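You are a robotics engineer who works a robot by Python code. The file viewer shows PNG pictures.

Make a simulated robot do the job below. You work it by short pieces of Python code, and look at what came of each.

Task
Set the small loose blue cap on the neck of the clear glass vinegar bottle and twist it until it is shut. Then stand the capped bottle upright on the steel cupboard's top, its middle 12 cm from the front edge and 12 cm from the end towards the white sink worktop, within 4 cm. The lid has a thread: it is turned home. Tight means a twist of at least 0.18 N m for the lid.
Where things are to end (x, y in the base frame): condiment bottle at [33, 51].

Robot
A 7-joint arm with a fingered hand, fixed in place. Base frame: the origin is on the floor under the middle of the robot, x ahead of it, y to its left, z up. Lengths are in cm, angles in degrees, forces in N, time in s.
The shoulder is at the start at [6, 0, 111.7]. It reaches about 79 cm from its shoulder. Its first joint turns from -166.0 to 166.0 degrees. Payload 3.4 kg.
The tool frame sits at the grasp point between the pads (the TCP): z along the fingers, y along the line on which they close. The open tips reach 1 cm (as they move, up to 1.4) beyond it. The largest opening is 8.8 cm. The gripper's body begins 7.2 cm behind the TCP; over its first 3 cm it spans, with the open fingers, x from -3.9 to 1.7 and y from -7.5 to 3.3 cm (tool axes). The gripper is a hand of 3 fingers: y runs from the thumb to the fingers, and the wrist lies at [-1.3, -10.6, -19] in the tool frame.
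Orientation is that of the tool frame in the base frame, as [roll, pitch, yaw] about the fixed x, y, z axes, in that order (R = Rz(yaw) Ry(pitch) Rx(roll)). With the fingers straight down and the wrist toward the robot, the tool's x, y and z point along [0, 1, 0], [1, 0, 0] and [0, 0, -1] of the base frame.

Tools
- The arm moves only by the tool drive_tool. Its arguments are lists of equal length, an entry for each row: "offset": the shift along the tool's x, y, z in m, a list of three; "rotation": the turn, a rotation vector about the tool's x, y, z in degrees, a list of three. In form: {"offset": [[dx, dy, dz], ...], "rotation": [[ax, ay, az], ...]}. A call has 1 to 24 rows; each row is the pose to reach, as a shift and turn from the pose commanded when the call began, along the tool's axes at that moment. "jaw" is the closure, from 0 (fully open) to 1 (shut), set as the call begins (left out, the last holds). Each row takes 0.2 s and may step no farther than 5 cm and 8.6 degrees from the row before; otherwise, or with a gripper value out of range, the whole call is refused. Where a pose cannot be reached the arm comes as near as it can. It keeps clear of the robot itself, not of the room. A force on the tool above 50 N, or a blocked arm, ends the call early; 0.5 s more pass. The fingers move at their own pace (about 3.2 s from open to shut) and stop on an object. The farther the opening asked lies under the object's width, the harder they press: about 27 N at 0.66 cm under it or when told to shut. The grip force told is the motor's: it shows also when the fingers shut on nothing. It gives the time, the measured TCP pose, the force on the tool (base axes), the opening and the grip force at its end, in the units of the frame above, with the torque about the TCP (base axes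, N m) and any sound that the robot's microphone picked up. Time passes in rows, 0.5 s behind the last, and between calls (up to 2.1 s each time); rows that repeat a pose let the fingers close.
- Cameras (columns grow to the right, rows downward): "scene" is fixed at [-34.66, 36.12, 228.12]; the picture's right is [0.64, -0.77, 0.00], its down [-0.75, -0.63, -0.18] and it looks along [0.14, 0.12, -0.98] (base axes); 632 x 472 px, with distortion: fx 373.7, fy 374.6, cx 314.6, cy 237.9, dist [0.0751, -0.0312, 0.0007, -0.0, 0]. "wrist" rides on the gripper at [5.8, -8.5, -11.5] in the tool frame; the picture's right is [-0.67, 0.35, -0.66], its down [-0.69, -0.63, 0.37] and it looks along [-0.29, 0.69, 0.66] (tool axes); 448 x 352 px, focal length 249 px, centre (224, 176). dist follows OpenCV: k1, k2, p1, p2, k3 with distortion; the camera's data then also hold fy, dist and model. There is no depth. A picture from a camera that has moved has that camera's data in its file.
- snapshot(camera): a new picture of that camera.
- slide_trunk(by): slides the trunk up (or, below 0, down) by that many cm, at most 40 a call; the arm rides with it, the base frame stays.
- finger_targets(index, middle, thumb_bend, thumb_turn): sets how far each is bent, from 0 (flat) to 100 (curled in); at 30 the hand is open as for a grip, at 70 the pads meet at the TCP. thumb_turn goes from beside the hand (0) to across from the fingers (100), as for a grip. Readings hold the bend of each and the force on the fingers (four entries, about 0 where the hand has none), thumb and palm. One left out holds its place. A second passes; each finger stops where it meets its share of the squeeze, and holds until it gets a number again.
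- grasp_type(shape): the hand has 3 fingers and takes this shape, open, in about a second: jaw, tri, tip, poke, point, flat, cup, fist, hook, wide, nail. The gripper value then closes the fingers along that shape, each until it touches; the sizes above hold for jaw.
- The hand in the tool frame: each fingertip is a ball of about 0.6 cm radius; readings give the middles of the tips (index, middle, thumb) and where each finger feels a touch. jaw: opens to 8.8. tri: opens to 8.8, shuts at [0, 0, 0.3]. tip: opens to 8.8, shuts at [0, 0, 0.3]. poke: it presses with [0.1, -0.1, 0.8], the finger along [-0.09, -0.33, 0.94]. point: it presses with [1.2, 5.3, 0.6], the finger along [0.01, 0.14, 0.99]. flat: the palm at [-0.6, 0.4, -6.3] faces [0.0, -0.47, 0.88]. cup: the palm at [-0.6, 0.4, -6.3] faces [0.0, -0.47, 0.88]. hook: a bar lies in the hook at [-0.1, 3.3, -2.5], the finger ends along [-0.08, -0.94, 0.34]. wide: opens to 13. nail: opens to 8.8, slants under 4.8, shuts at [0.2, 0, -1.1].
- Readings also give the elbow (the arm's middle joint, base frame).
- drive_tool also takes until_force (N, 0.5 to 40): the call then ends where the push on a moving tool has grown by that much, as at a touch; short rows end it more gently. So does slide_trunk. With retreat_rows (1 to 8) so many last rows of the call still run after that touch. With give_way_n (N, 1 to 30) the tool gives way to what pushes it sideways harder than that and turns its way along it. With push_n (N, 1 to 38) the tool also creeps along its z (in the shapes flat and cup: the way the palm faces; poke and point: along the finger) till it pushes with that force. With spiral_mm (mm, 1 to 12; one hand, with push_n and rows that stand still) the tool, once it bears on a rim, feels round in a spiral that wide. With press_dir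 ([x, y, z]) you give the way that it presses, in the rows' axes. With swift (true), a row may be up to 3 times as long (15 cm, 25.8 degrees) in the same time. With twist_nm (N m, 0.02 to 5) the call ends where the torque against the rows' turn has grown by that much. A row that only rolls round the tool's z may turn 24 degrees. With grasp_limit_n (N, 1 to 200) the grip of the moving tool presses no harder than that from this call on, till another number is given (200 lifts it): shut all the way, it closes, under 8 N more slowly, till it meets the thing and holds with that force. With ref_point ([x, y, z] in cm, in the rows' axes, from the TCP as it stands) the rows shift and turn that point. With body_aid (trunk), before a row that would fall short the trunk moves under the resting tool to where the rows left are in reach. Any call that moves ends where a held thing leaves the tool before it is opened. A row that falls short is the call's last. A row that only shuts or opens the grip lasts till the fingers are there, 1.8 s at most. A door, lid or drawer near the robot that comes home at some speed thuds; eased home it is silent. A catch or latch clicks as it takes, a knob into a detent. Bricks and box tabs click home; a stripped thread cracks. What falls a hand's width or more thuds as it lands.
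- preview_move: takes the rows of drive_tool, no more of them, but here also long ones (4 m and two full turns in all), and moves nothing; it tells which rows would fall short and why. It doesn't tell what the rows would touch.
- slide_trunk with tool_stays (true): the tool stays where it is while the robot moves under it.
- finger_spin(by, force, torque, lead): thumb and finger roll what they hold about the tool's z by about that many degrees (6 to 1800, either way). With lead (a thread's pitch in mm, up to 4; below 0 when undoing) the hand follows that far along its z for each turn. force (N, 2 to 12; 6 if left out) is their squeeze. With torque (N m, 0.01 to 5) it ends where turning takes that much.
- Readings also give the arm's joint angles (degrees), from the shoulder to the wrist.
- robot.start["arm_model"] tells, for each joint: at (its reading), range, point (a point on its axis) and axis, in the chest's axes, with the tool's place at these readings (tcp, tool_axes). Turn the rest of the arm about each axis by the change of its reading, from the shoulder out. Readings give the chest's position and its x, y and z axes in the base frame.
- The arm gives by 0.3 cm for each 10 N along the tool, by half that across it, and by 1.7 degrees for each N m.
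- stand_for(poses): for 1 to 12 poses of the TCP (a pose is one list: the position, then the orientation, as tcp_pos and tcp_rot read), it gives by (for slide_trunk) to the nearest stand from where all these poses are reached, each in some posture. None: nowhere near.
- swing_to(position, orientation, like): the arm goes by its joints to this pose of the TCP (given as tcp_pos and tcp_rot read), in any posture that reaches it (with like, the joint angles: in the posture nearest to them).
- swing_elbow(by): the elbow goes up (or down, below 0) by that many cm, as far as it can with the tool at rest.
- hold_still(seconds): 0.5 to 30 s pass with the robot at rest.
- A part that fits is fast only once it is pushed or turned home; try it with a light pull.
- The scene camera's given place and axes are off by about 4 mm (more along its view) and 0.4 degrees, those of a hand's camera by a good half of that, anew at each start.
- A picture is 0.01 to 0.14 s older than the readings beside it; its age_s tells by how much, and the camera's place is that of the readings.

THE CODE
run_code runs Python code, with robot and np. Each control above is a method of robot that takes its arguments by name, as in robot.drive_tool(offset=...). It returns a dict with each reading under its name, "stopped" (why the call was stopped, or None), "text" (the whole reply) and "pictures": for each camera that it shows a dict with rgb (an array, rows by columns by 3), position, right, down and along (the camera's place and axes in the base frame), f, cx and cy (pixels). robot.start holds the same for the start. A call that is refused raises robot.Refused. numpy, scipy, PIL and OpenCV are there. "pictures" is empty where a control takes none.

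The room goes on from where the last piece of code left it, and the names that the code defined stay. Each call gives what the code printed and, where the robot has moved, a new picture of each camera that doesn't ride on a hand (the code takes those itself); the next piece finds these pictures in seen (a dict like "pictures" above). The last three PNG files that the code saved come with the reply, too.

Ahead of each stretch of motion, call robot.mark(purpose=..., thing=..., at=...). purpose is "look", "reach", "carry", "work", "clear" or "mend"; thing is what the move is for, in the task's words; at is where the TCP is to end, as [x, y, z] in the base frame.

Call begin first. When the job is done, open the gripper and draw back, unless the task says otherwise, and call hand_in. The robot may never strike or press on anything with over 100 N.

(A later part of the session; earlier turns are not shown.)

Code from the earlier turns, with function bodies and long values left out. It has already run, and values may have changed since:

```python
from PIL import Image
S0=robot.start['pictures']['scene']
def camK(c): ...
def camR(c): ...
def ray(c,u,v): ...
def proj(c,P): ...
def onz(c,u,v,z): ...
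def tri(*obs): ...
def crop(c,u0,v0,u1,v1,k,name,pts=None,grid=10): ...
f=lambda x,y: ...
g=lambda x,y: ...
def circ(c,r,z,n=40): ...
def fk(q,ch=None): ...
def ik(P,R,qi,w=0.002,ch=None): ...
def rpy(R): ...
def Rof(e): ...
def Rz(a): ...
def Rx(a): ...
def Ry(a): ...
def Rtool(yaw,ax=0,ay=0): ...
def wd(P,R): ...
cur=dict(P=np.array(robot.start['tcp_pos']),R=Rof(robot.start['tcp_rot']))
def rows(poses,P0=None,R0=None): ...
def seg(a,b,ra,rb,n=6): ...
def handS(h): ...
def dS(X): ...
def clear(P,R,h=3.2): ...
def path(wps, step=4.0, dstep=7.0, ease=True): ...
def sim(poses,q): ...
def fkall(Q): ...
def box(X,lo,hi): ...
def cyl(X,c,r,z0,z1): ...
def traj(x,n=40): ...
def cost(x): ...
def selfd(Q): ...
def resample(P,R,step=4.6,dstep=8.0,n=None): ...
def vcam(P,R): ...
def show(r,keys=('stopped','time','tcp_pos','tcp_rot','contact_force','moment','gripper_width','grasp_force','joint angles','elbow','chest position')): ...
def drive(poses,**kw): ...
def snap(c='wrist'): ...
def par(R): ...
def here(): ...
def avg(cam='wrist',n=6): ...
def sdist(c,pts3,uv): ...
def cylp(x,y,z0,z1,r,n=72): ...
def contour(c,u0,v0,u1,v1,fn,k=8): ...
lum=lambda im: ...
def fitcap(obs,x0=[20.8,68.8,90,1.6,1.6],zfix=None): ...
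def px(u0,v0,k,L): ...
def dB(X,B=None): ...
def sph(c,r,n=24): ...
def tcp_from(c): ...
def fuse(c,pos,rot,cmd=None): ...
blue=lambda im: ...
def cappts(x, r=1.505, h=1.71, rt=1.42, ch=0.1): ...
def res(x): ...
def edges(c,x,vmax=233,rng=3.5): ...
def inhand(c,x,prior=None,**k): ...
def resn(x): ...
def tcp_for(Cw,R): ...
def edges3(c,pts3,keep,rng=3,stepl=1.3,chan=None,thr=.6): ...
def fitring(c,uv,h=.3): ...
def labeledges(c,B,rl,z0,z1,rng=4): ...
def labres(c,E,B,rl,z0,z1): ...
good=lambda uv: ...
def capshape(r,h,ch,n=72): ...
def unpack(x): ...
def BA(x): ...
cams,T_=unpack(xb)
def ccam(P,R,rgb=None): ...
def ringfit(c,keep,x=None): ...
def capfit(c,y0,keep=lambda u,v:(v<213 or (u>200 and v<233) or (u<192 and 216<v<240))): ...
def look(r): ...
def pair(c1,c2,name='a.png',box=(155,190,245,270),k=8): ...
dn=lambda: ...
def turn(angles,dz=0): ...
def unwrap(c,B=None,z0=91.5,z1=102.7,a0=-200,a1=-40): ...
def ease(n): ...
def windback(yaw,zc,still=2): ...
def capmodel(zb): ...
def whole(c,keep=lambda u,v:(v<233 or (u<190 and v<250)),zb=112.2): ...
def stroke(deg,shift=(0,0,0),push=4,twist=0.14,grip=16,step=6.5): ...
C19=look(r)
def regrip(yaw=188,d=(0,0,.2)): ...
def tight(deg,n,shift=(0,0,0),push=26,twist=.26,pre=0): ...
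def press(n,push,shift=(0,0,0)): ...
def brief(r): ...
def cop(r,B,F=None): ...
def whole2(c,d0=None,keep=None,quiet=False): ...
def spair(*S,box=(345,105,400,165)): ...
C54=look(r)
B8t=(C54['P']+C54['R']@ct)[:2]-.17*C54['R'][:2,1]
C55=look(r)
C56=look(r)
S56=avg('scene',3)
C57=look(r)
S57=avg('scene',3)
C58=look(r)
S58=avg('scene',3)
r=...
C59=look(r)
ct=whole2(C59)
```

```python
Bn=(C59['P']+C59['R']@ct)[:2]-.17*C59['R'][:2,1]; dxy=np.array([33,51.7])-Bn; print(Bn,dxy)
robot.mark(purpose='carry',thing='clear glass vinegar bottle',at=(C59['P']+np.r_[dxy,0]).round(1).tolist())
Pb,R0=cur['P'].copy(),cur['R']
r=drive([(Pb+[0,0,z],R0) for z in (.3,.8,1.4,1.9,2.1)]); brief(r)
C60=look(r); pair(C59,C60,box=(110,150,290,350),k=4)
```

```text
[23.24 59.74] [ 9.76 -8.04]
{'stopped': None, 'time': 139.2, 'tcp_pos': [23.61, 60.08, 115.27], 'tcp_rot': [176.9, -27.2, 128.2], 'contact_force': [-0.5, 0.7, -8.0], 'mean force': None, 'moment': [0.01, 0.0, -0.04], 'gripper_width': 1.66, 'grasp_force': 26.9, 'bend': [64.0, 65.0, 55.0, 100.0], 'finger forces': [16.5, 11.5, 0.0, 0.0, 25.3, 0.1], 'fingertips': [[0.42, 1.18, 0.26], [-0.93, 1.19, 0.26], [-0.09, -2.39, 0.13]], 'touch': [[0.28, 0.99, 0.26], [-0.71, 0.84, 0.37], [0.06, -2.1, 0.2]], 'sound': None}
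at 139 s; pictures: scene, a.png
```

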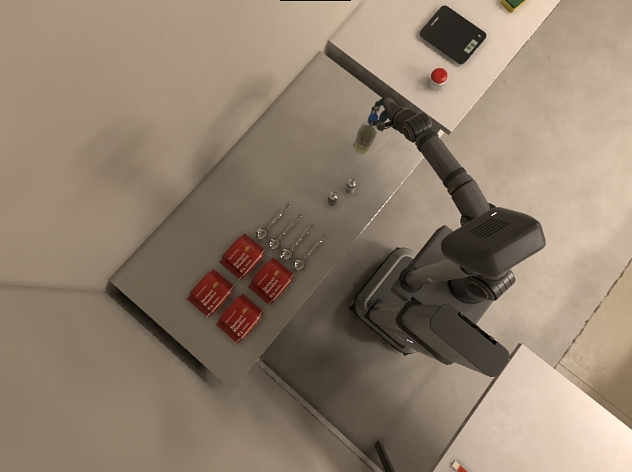

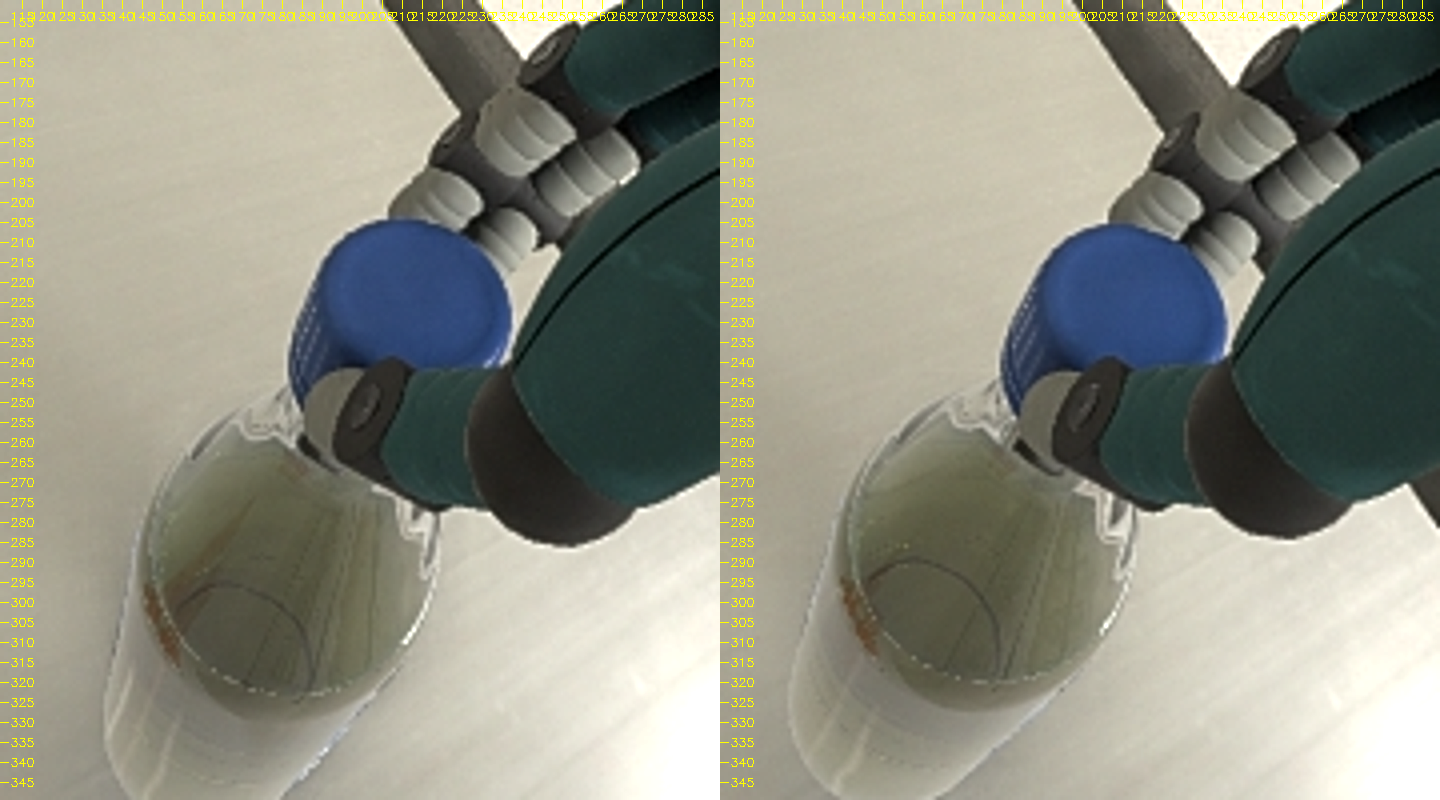

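```python
P0=cur['P'].copy(); a=par(cur['R']); b=a+[0,0,-3.4]; n=11
ss=(1-np.cos(np.pi*np.arange(1,n+1)/n))/2
ps=[(P0+np.r_[dxy*s_,.5*np.sin(np.pi*s_)-.9*s_**3],Rtool(*(a+(b-a)*s_))) for s_ in ss]
t=robot.preview_move(**rows(ps))['text']; print(t)
if t.startswith('every'):
    r=drive(ps); brief(r)
C61=look(r); ct=whole2(C61); Bc=C61['P']+C61['R']@ct; dz=Bc[2]-112.8; print(Bc)
crop(C61,100,180,280,352,6,'a.png',pts=proj(C61,np.r_[circ(Bc,3.18,90.5+dz),circ(Bc,3.18,102.3+dz)]))
Bq=C54['P']+C54['R']@whole2(C54)
crop(C54,100,180,280,352,6,'b.png',pts=proj(C54,np.r_[circ(Bq,3.18,90.5),circ(Bq,3.18,102.3)]));
```

```text
every row is in reach
fingertips at the last pose, as now bent (base frame): [[34.1, 53.2, 114.2], [34.8, 52.2, 113.7], [31.4, 50.7, 114.0]]
{'stopped': None, 'time': 141.7, 'tcp_pos': [33.36, 51.85, 114.26], 'tcp_rot': [177.0, -23.8, 128.1], 'contact_force': [0.5, -0.6, -8.0], 'mean force': None, 'moment': [0.02, -0.04, 0.01], 'gripper_width': 1.66, 'grasp_force': 27.1, 'bend': [64.0, 65.0, 55.0, 100.0], 'finger forces': [16.6, 11.4, 0.1, 0.0, 25.2, 0.1], 'fingertips': [[0.42, 1.18, 0.26], [-0.93, 1.19, 0.26], [-0.09, -2.39, 0.13]], 'touch': [[0.36, 1.02, 0.25], [-0.72, 0.88, 0.39], [-0.01, -2.06, 0.23]], 'sound': None}
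fit [ 9.42 -7.77 -0.08  0.49] 29 1.01 cap in tool [-0.32 -0.21  0.72] tcp [ 33.33  51.93 114.25]
[ 33.19  51.83 113.46]
fit [-0.41  0.34 -0.09 -0.17] 60 0.21 cap in tool [-0.21 -0.28  0.58] tcp [ 23.58  60.07 113.41]
at 142 s; pictures: scene, a.png, b.png
```

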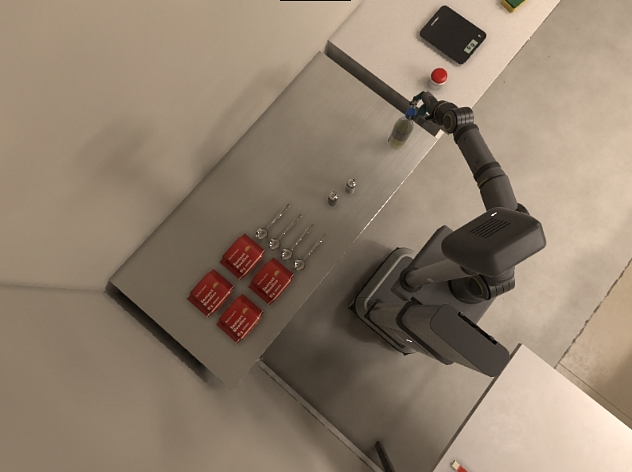

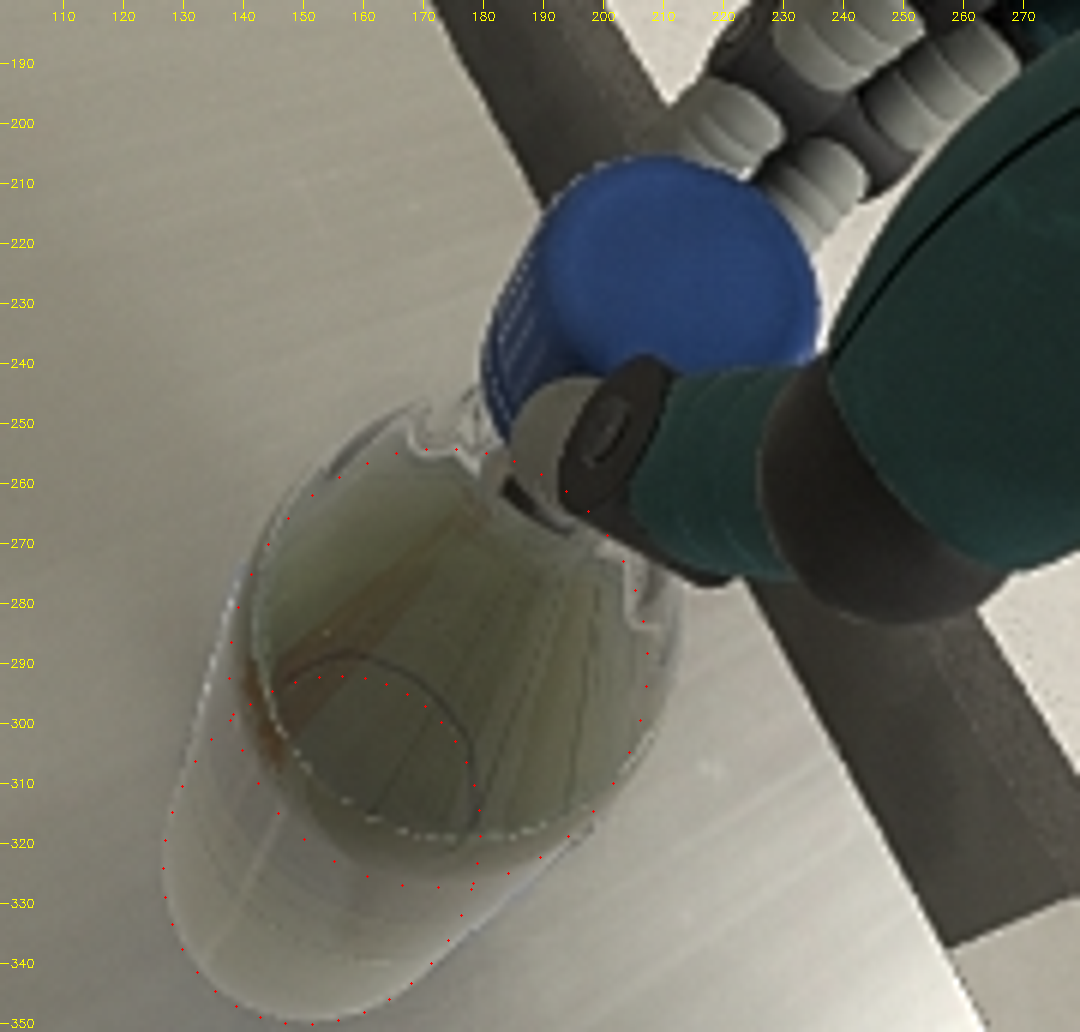

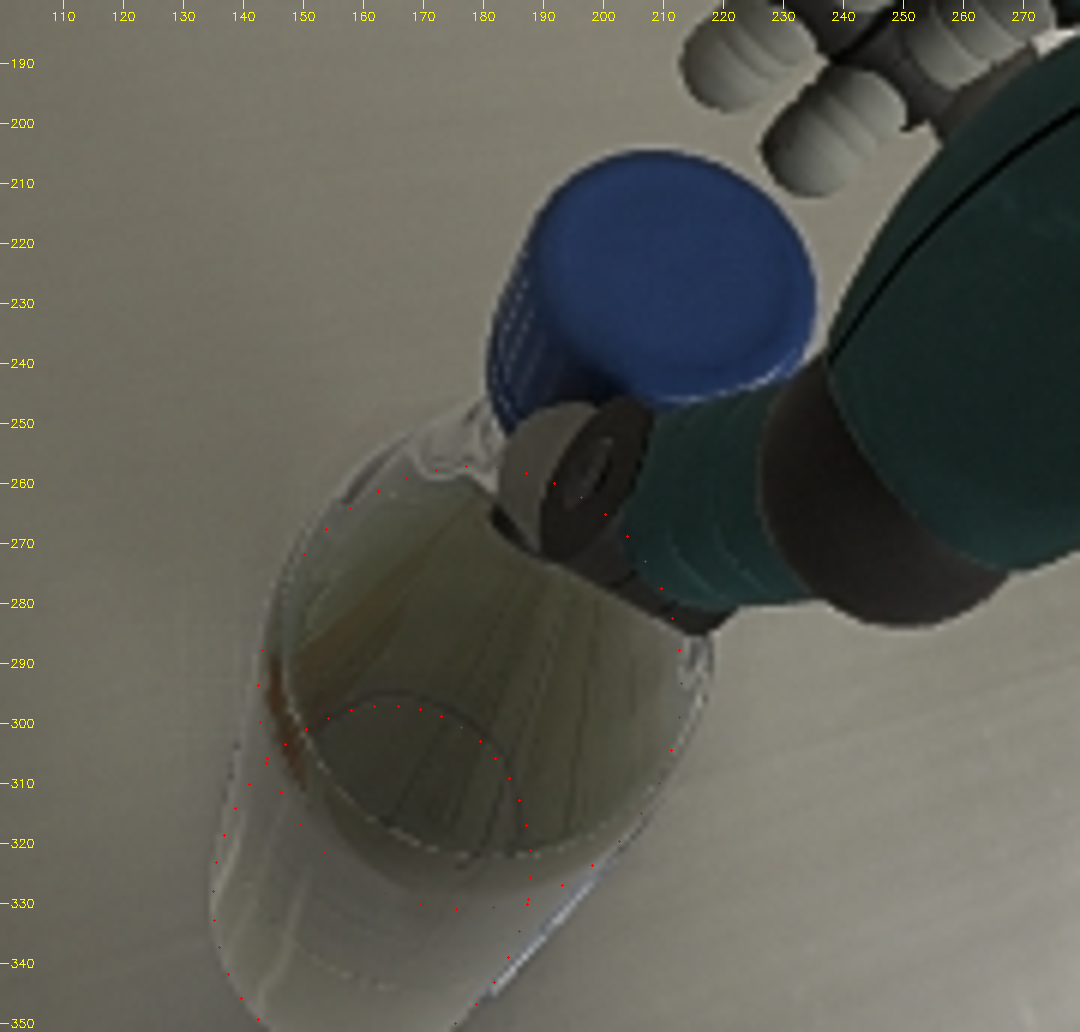

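```python
P0,R0=cur['P'].copy(),cur['R']
r=drive([(P0-[0,0,z],R0) for z in np.arange(.25,1.8,.2)],until_force=6.5); cur['R']=R0; brief(r)
C62=look(r); ct=whole2(C62); Bc=C62['P']+C62['R']@ct; print(Bc)
crop(C62,100,180,280,352,6,'a.png',pts=proj(C62,np.r_[circ(Bc,3.18,90.5),circ(Bc,3.18,102.3)]));
```

```text
{'stopped': "stopped in row 8: the force on the tool changed by as much as was asked; the commanded pose now lies on the row's line, as far along as the tool got", 'time': 143.9, 'tcp_pos': [33.37, 52.04, 113.51], 'tcp_rot': [177.1, -23.8, 128.0], 'contact_force': [-0.1, 0.7, -4.3], 'mean force': None, 'moment': [0.04, 0.01, 0.03], 'gripper_width': 1.64, 'grasp_force': 26.8, 'bend': [64.0, 65.0, 55.0, 100.0], 'finger forces': [17.1, 11.9, 0.0, 0.0, 26.0, 0.0], 'fingertips': [[0.42, 1.18, 0.26], [-0.93, 1.19, 0.26], [-0.09, -2.39, 0.13]], 'touch': [[0.3, 0.98, 0.27], [-0.7, 0.95, 0.28], [-0.06, -2.08, 0.17]], 'sound': None}
fit [ 9.42 -7.76 -0.08 -0.08] 34 0.45 cap in tool [-0.27 -0.32  0.53] tcp [ 33.41  52.04 113.5 ]
[ 33.2   51.84 112.89]
at 144 s; pictures: scene, a.png
```

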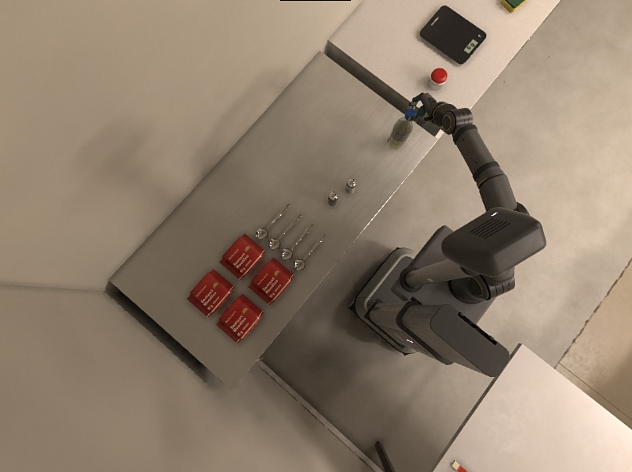

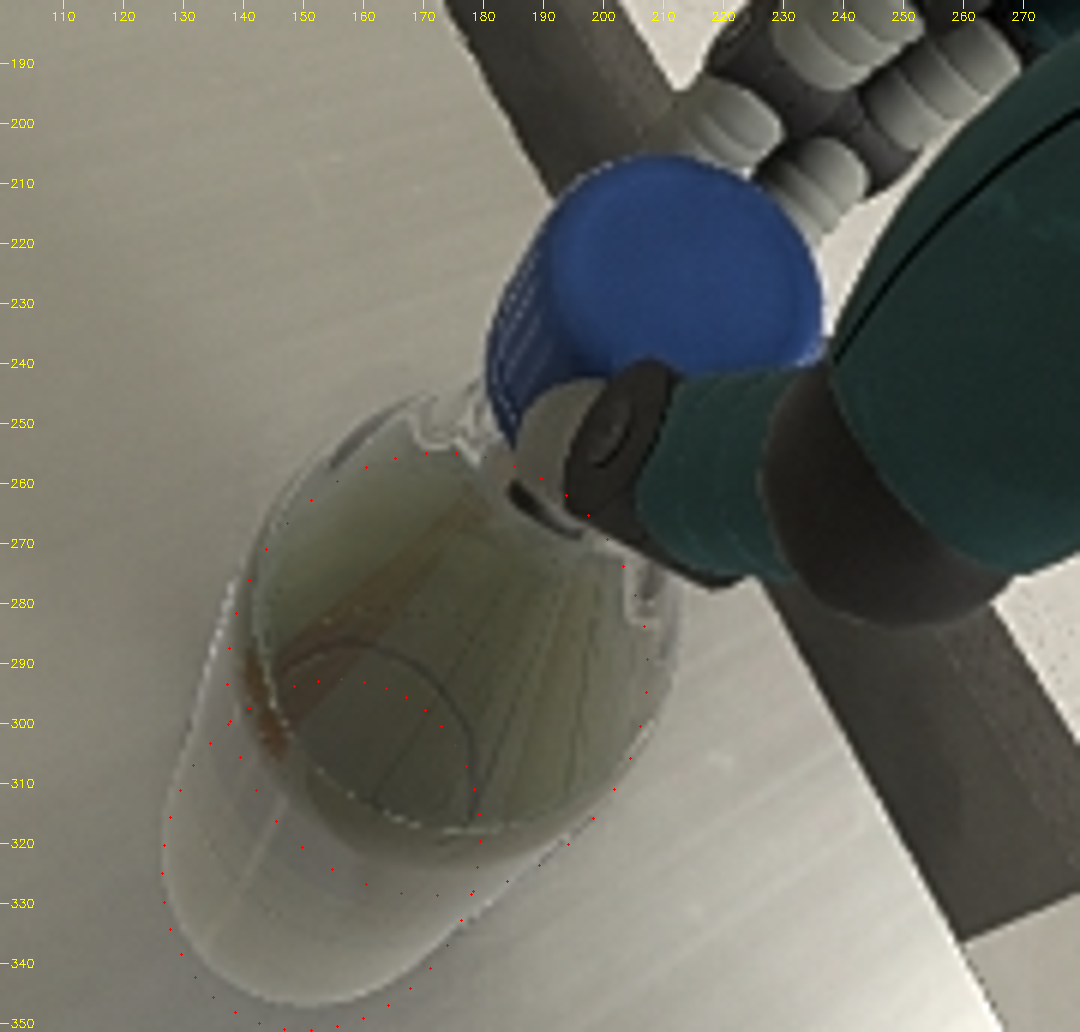

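```python
P0,R0=cur['P'].copy(),cur['R']
r=drive([(P0+[.04,.14,-.1],R0),(P0+[.08,.28,-.2],R0)]); brief(r)
P1=cur['P'].copy()
robot.mark(purpose='clear',thing='clear glass vinegar bottle',at=(P1+[-1,-9,10]).round(1).tolist())
ps=[(P1,R0)]*4+[(P1+d,R0) for d in np.array([[0,0,.7],[0,-.2,2.3],[0,-.9,4.5],[-.2,-2.6,6.8],[-.5,-5,8.5],[-.8,-7.5,9.6],[-1,-9,10]])]
t=robot.preview_move(**rows(ps))['text']; print(t)
if t.startswith('every') and r['contact_force'][2]>-3.5:
    r=drive(ps,jaw=0.0); brief(r)
C63=look(r); crop(C63,0,0,448,352,2,'a.png',grid=50,pts=proj(C63,np.r_[circ([33.2,52.1],3.18,90.5),circ([33.2,52.1],1.5,113.7)]));
```

```text
{'stopped': None, 'time': 144.7, 'tcp_pos': [33.42, 52.27, 113.29], 'tcp_rot': [177.1, -23.8, 128.0], 'contact_force': [0.2, -0.8, -2.5], 'mean force': None, 'moment': [-0.02, -0.01, 0.04], 'gripper_width': 1.64, 'grasp_force': 27.4, 'bend': [64.0, 65.0, 55.0, 100.0], 'finger forces': [17.3, 12.1, 0.0, 0.0, 26.1, 0.0], 'fingertips': [[0.42, 1.18, 0.26], [-0.93, 1.19, 0.26], [-0.09, -2.39, 0.13]], 'touch': [[0.33, 0.96, 0.19], [-0.7, 0.98, 0.26], [0.08, -2.13, 0.14]], 'sound': None}
every row is in reach
fingertips at the last pose, as now bent (base frame): [[33.1, 44.4, 123.0], [33.9, 43.5, 122.5], [30.5, 41.9, 122.8]]
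{'stopped': None, 'time': 149.9, 'tcp_pos': [32.44, 43.38, 122.96], 'tcp_rot': [176.9, -23.9, 127.9], 'contact_force': [-0.4, 1.2, 0.1], 'mean force': None, 'moment': [0.01, 0.02, 0.02], 'gripper_width': 8.16, 'grasp_force': 0.0, 'bend': [30.0, 30.0, 34.0, 97.0], 'finger forces': [0.0, 0.1, 0.0, 0.1, 0.0, 0.0], 'fingertips': [[0.48, 4.99, 0.25], [-0.88, 4.9, 0.41], [0.17, -5.1, 0.12]], 'touch': None, 'sound': None}
at 150 s; pictures: scene, a.png
```

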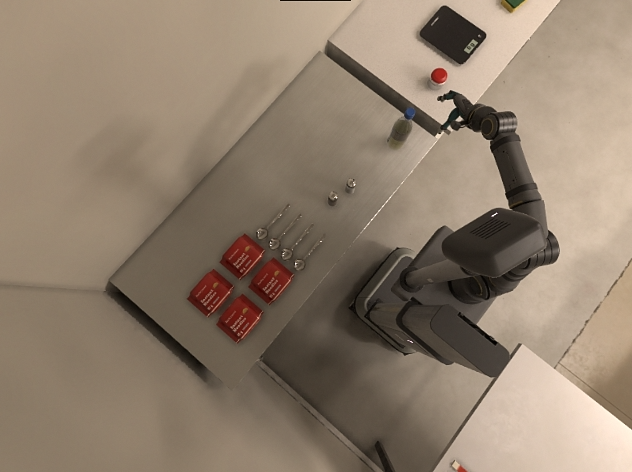

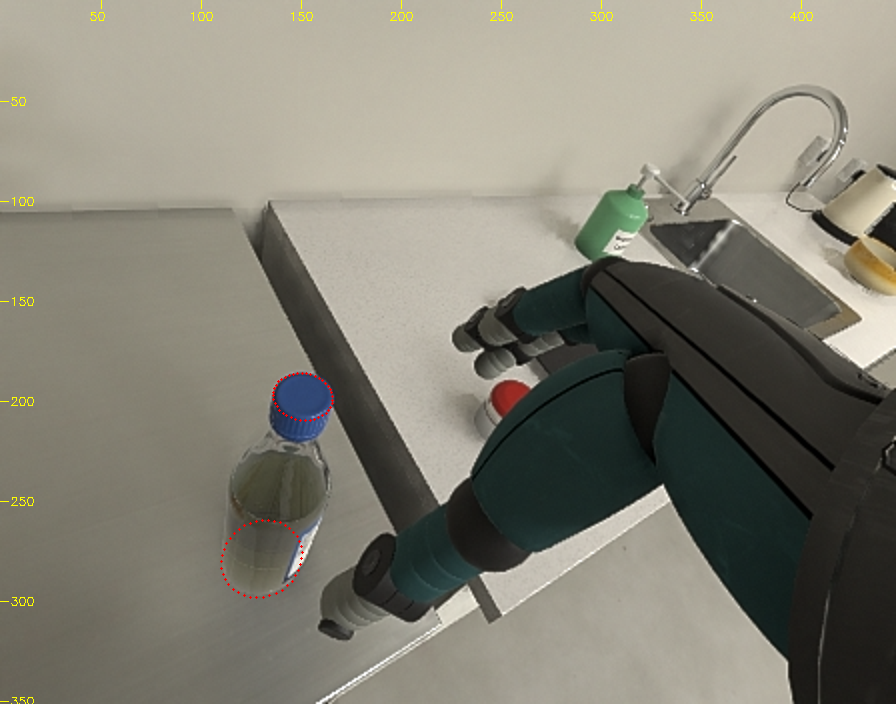

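```python
print('corner',onz(C63,220,312,90.05),'edge',onz(C63,160,350,90.05))
Sf=avg('scene',3)
a=crop(S0,170,0,540,360,2,'a.png',grid=0); b=crop(Sf,170,0,540,360,2,'a.png',grid=0); Image.fromarray(np.concatenate([a,b],1)).save('a.png')
crop(snap(),115,175,185,245,12,'b.png',grid=0);
```

```text
corner [44.82 40.45 90.05] edge [33.64 40.46 90.05]
at 153 s; pictures: a.png, b.png
```

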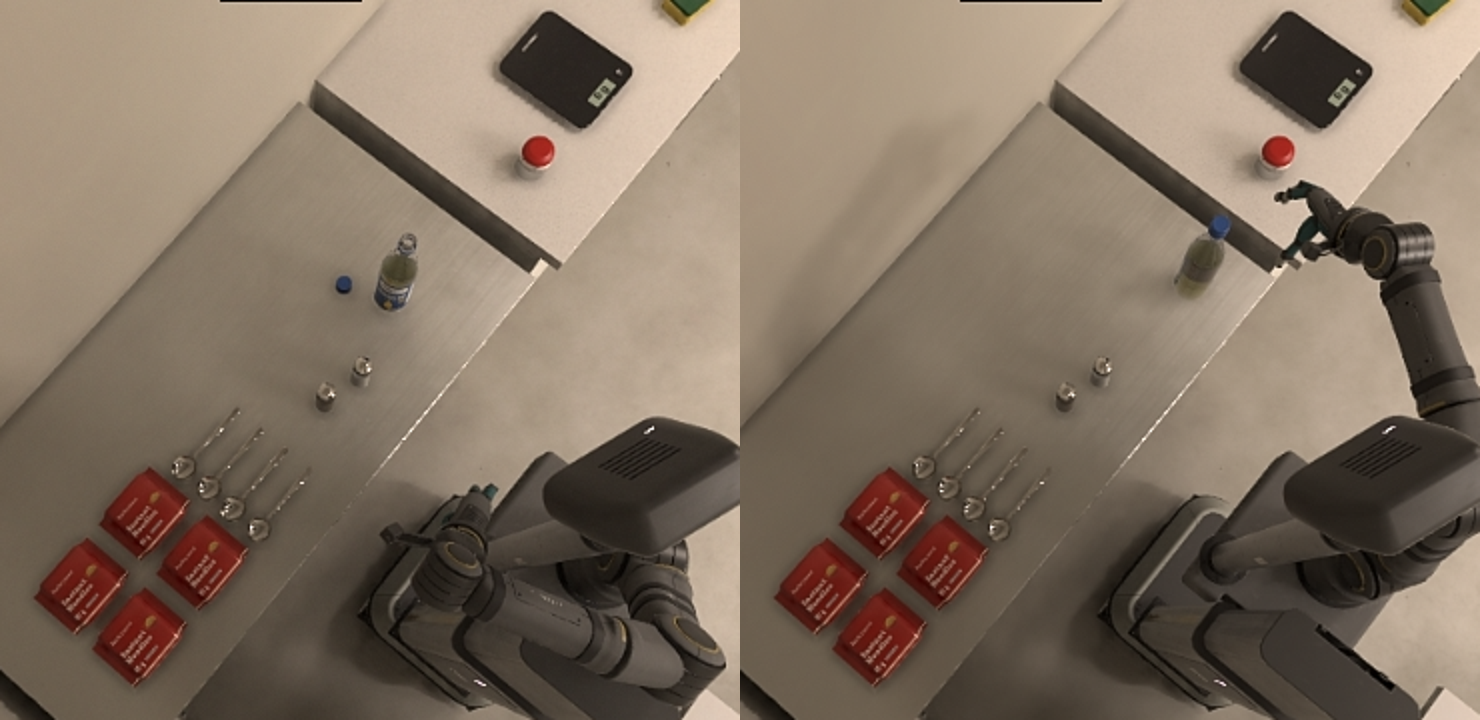

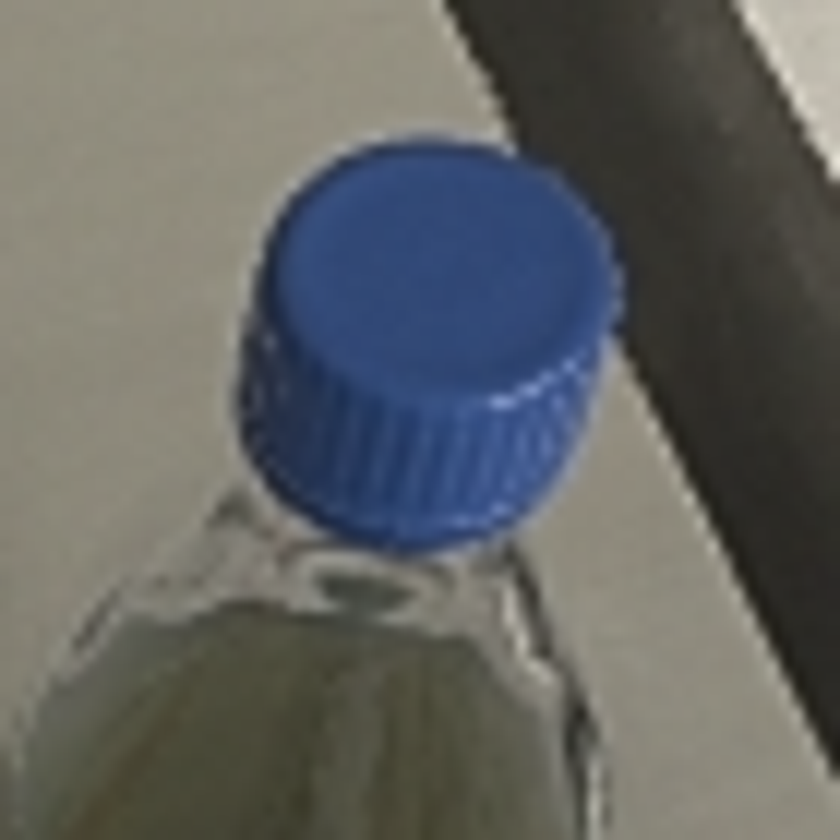

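Request:
hand_in()

```text
Handed in.
```

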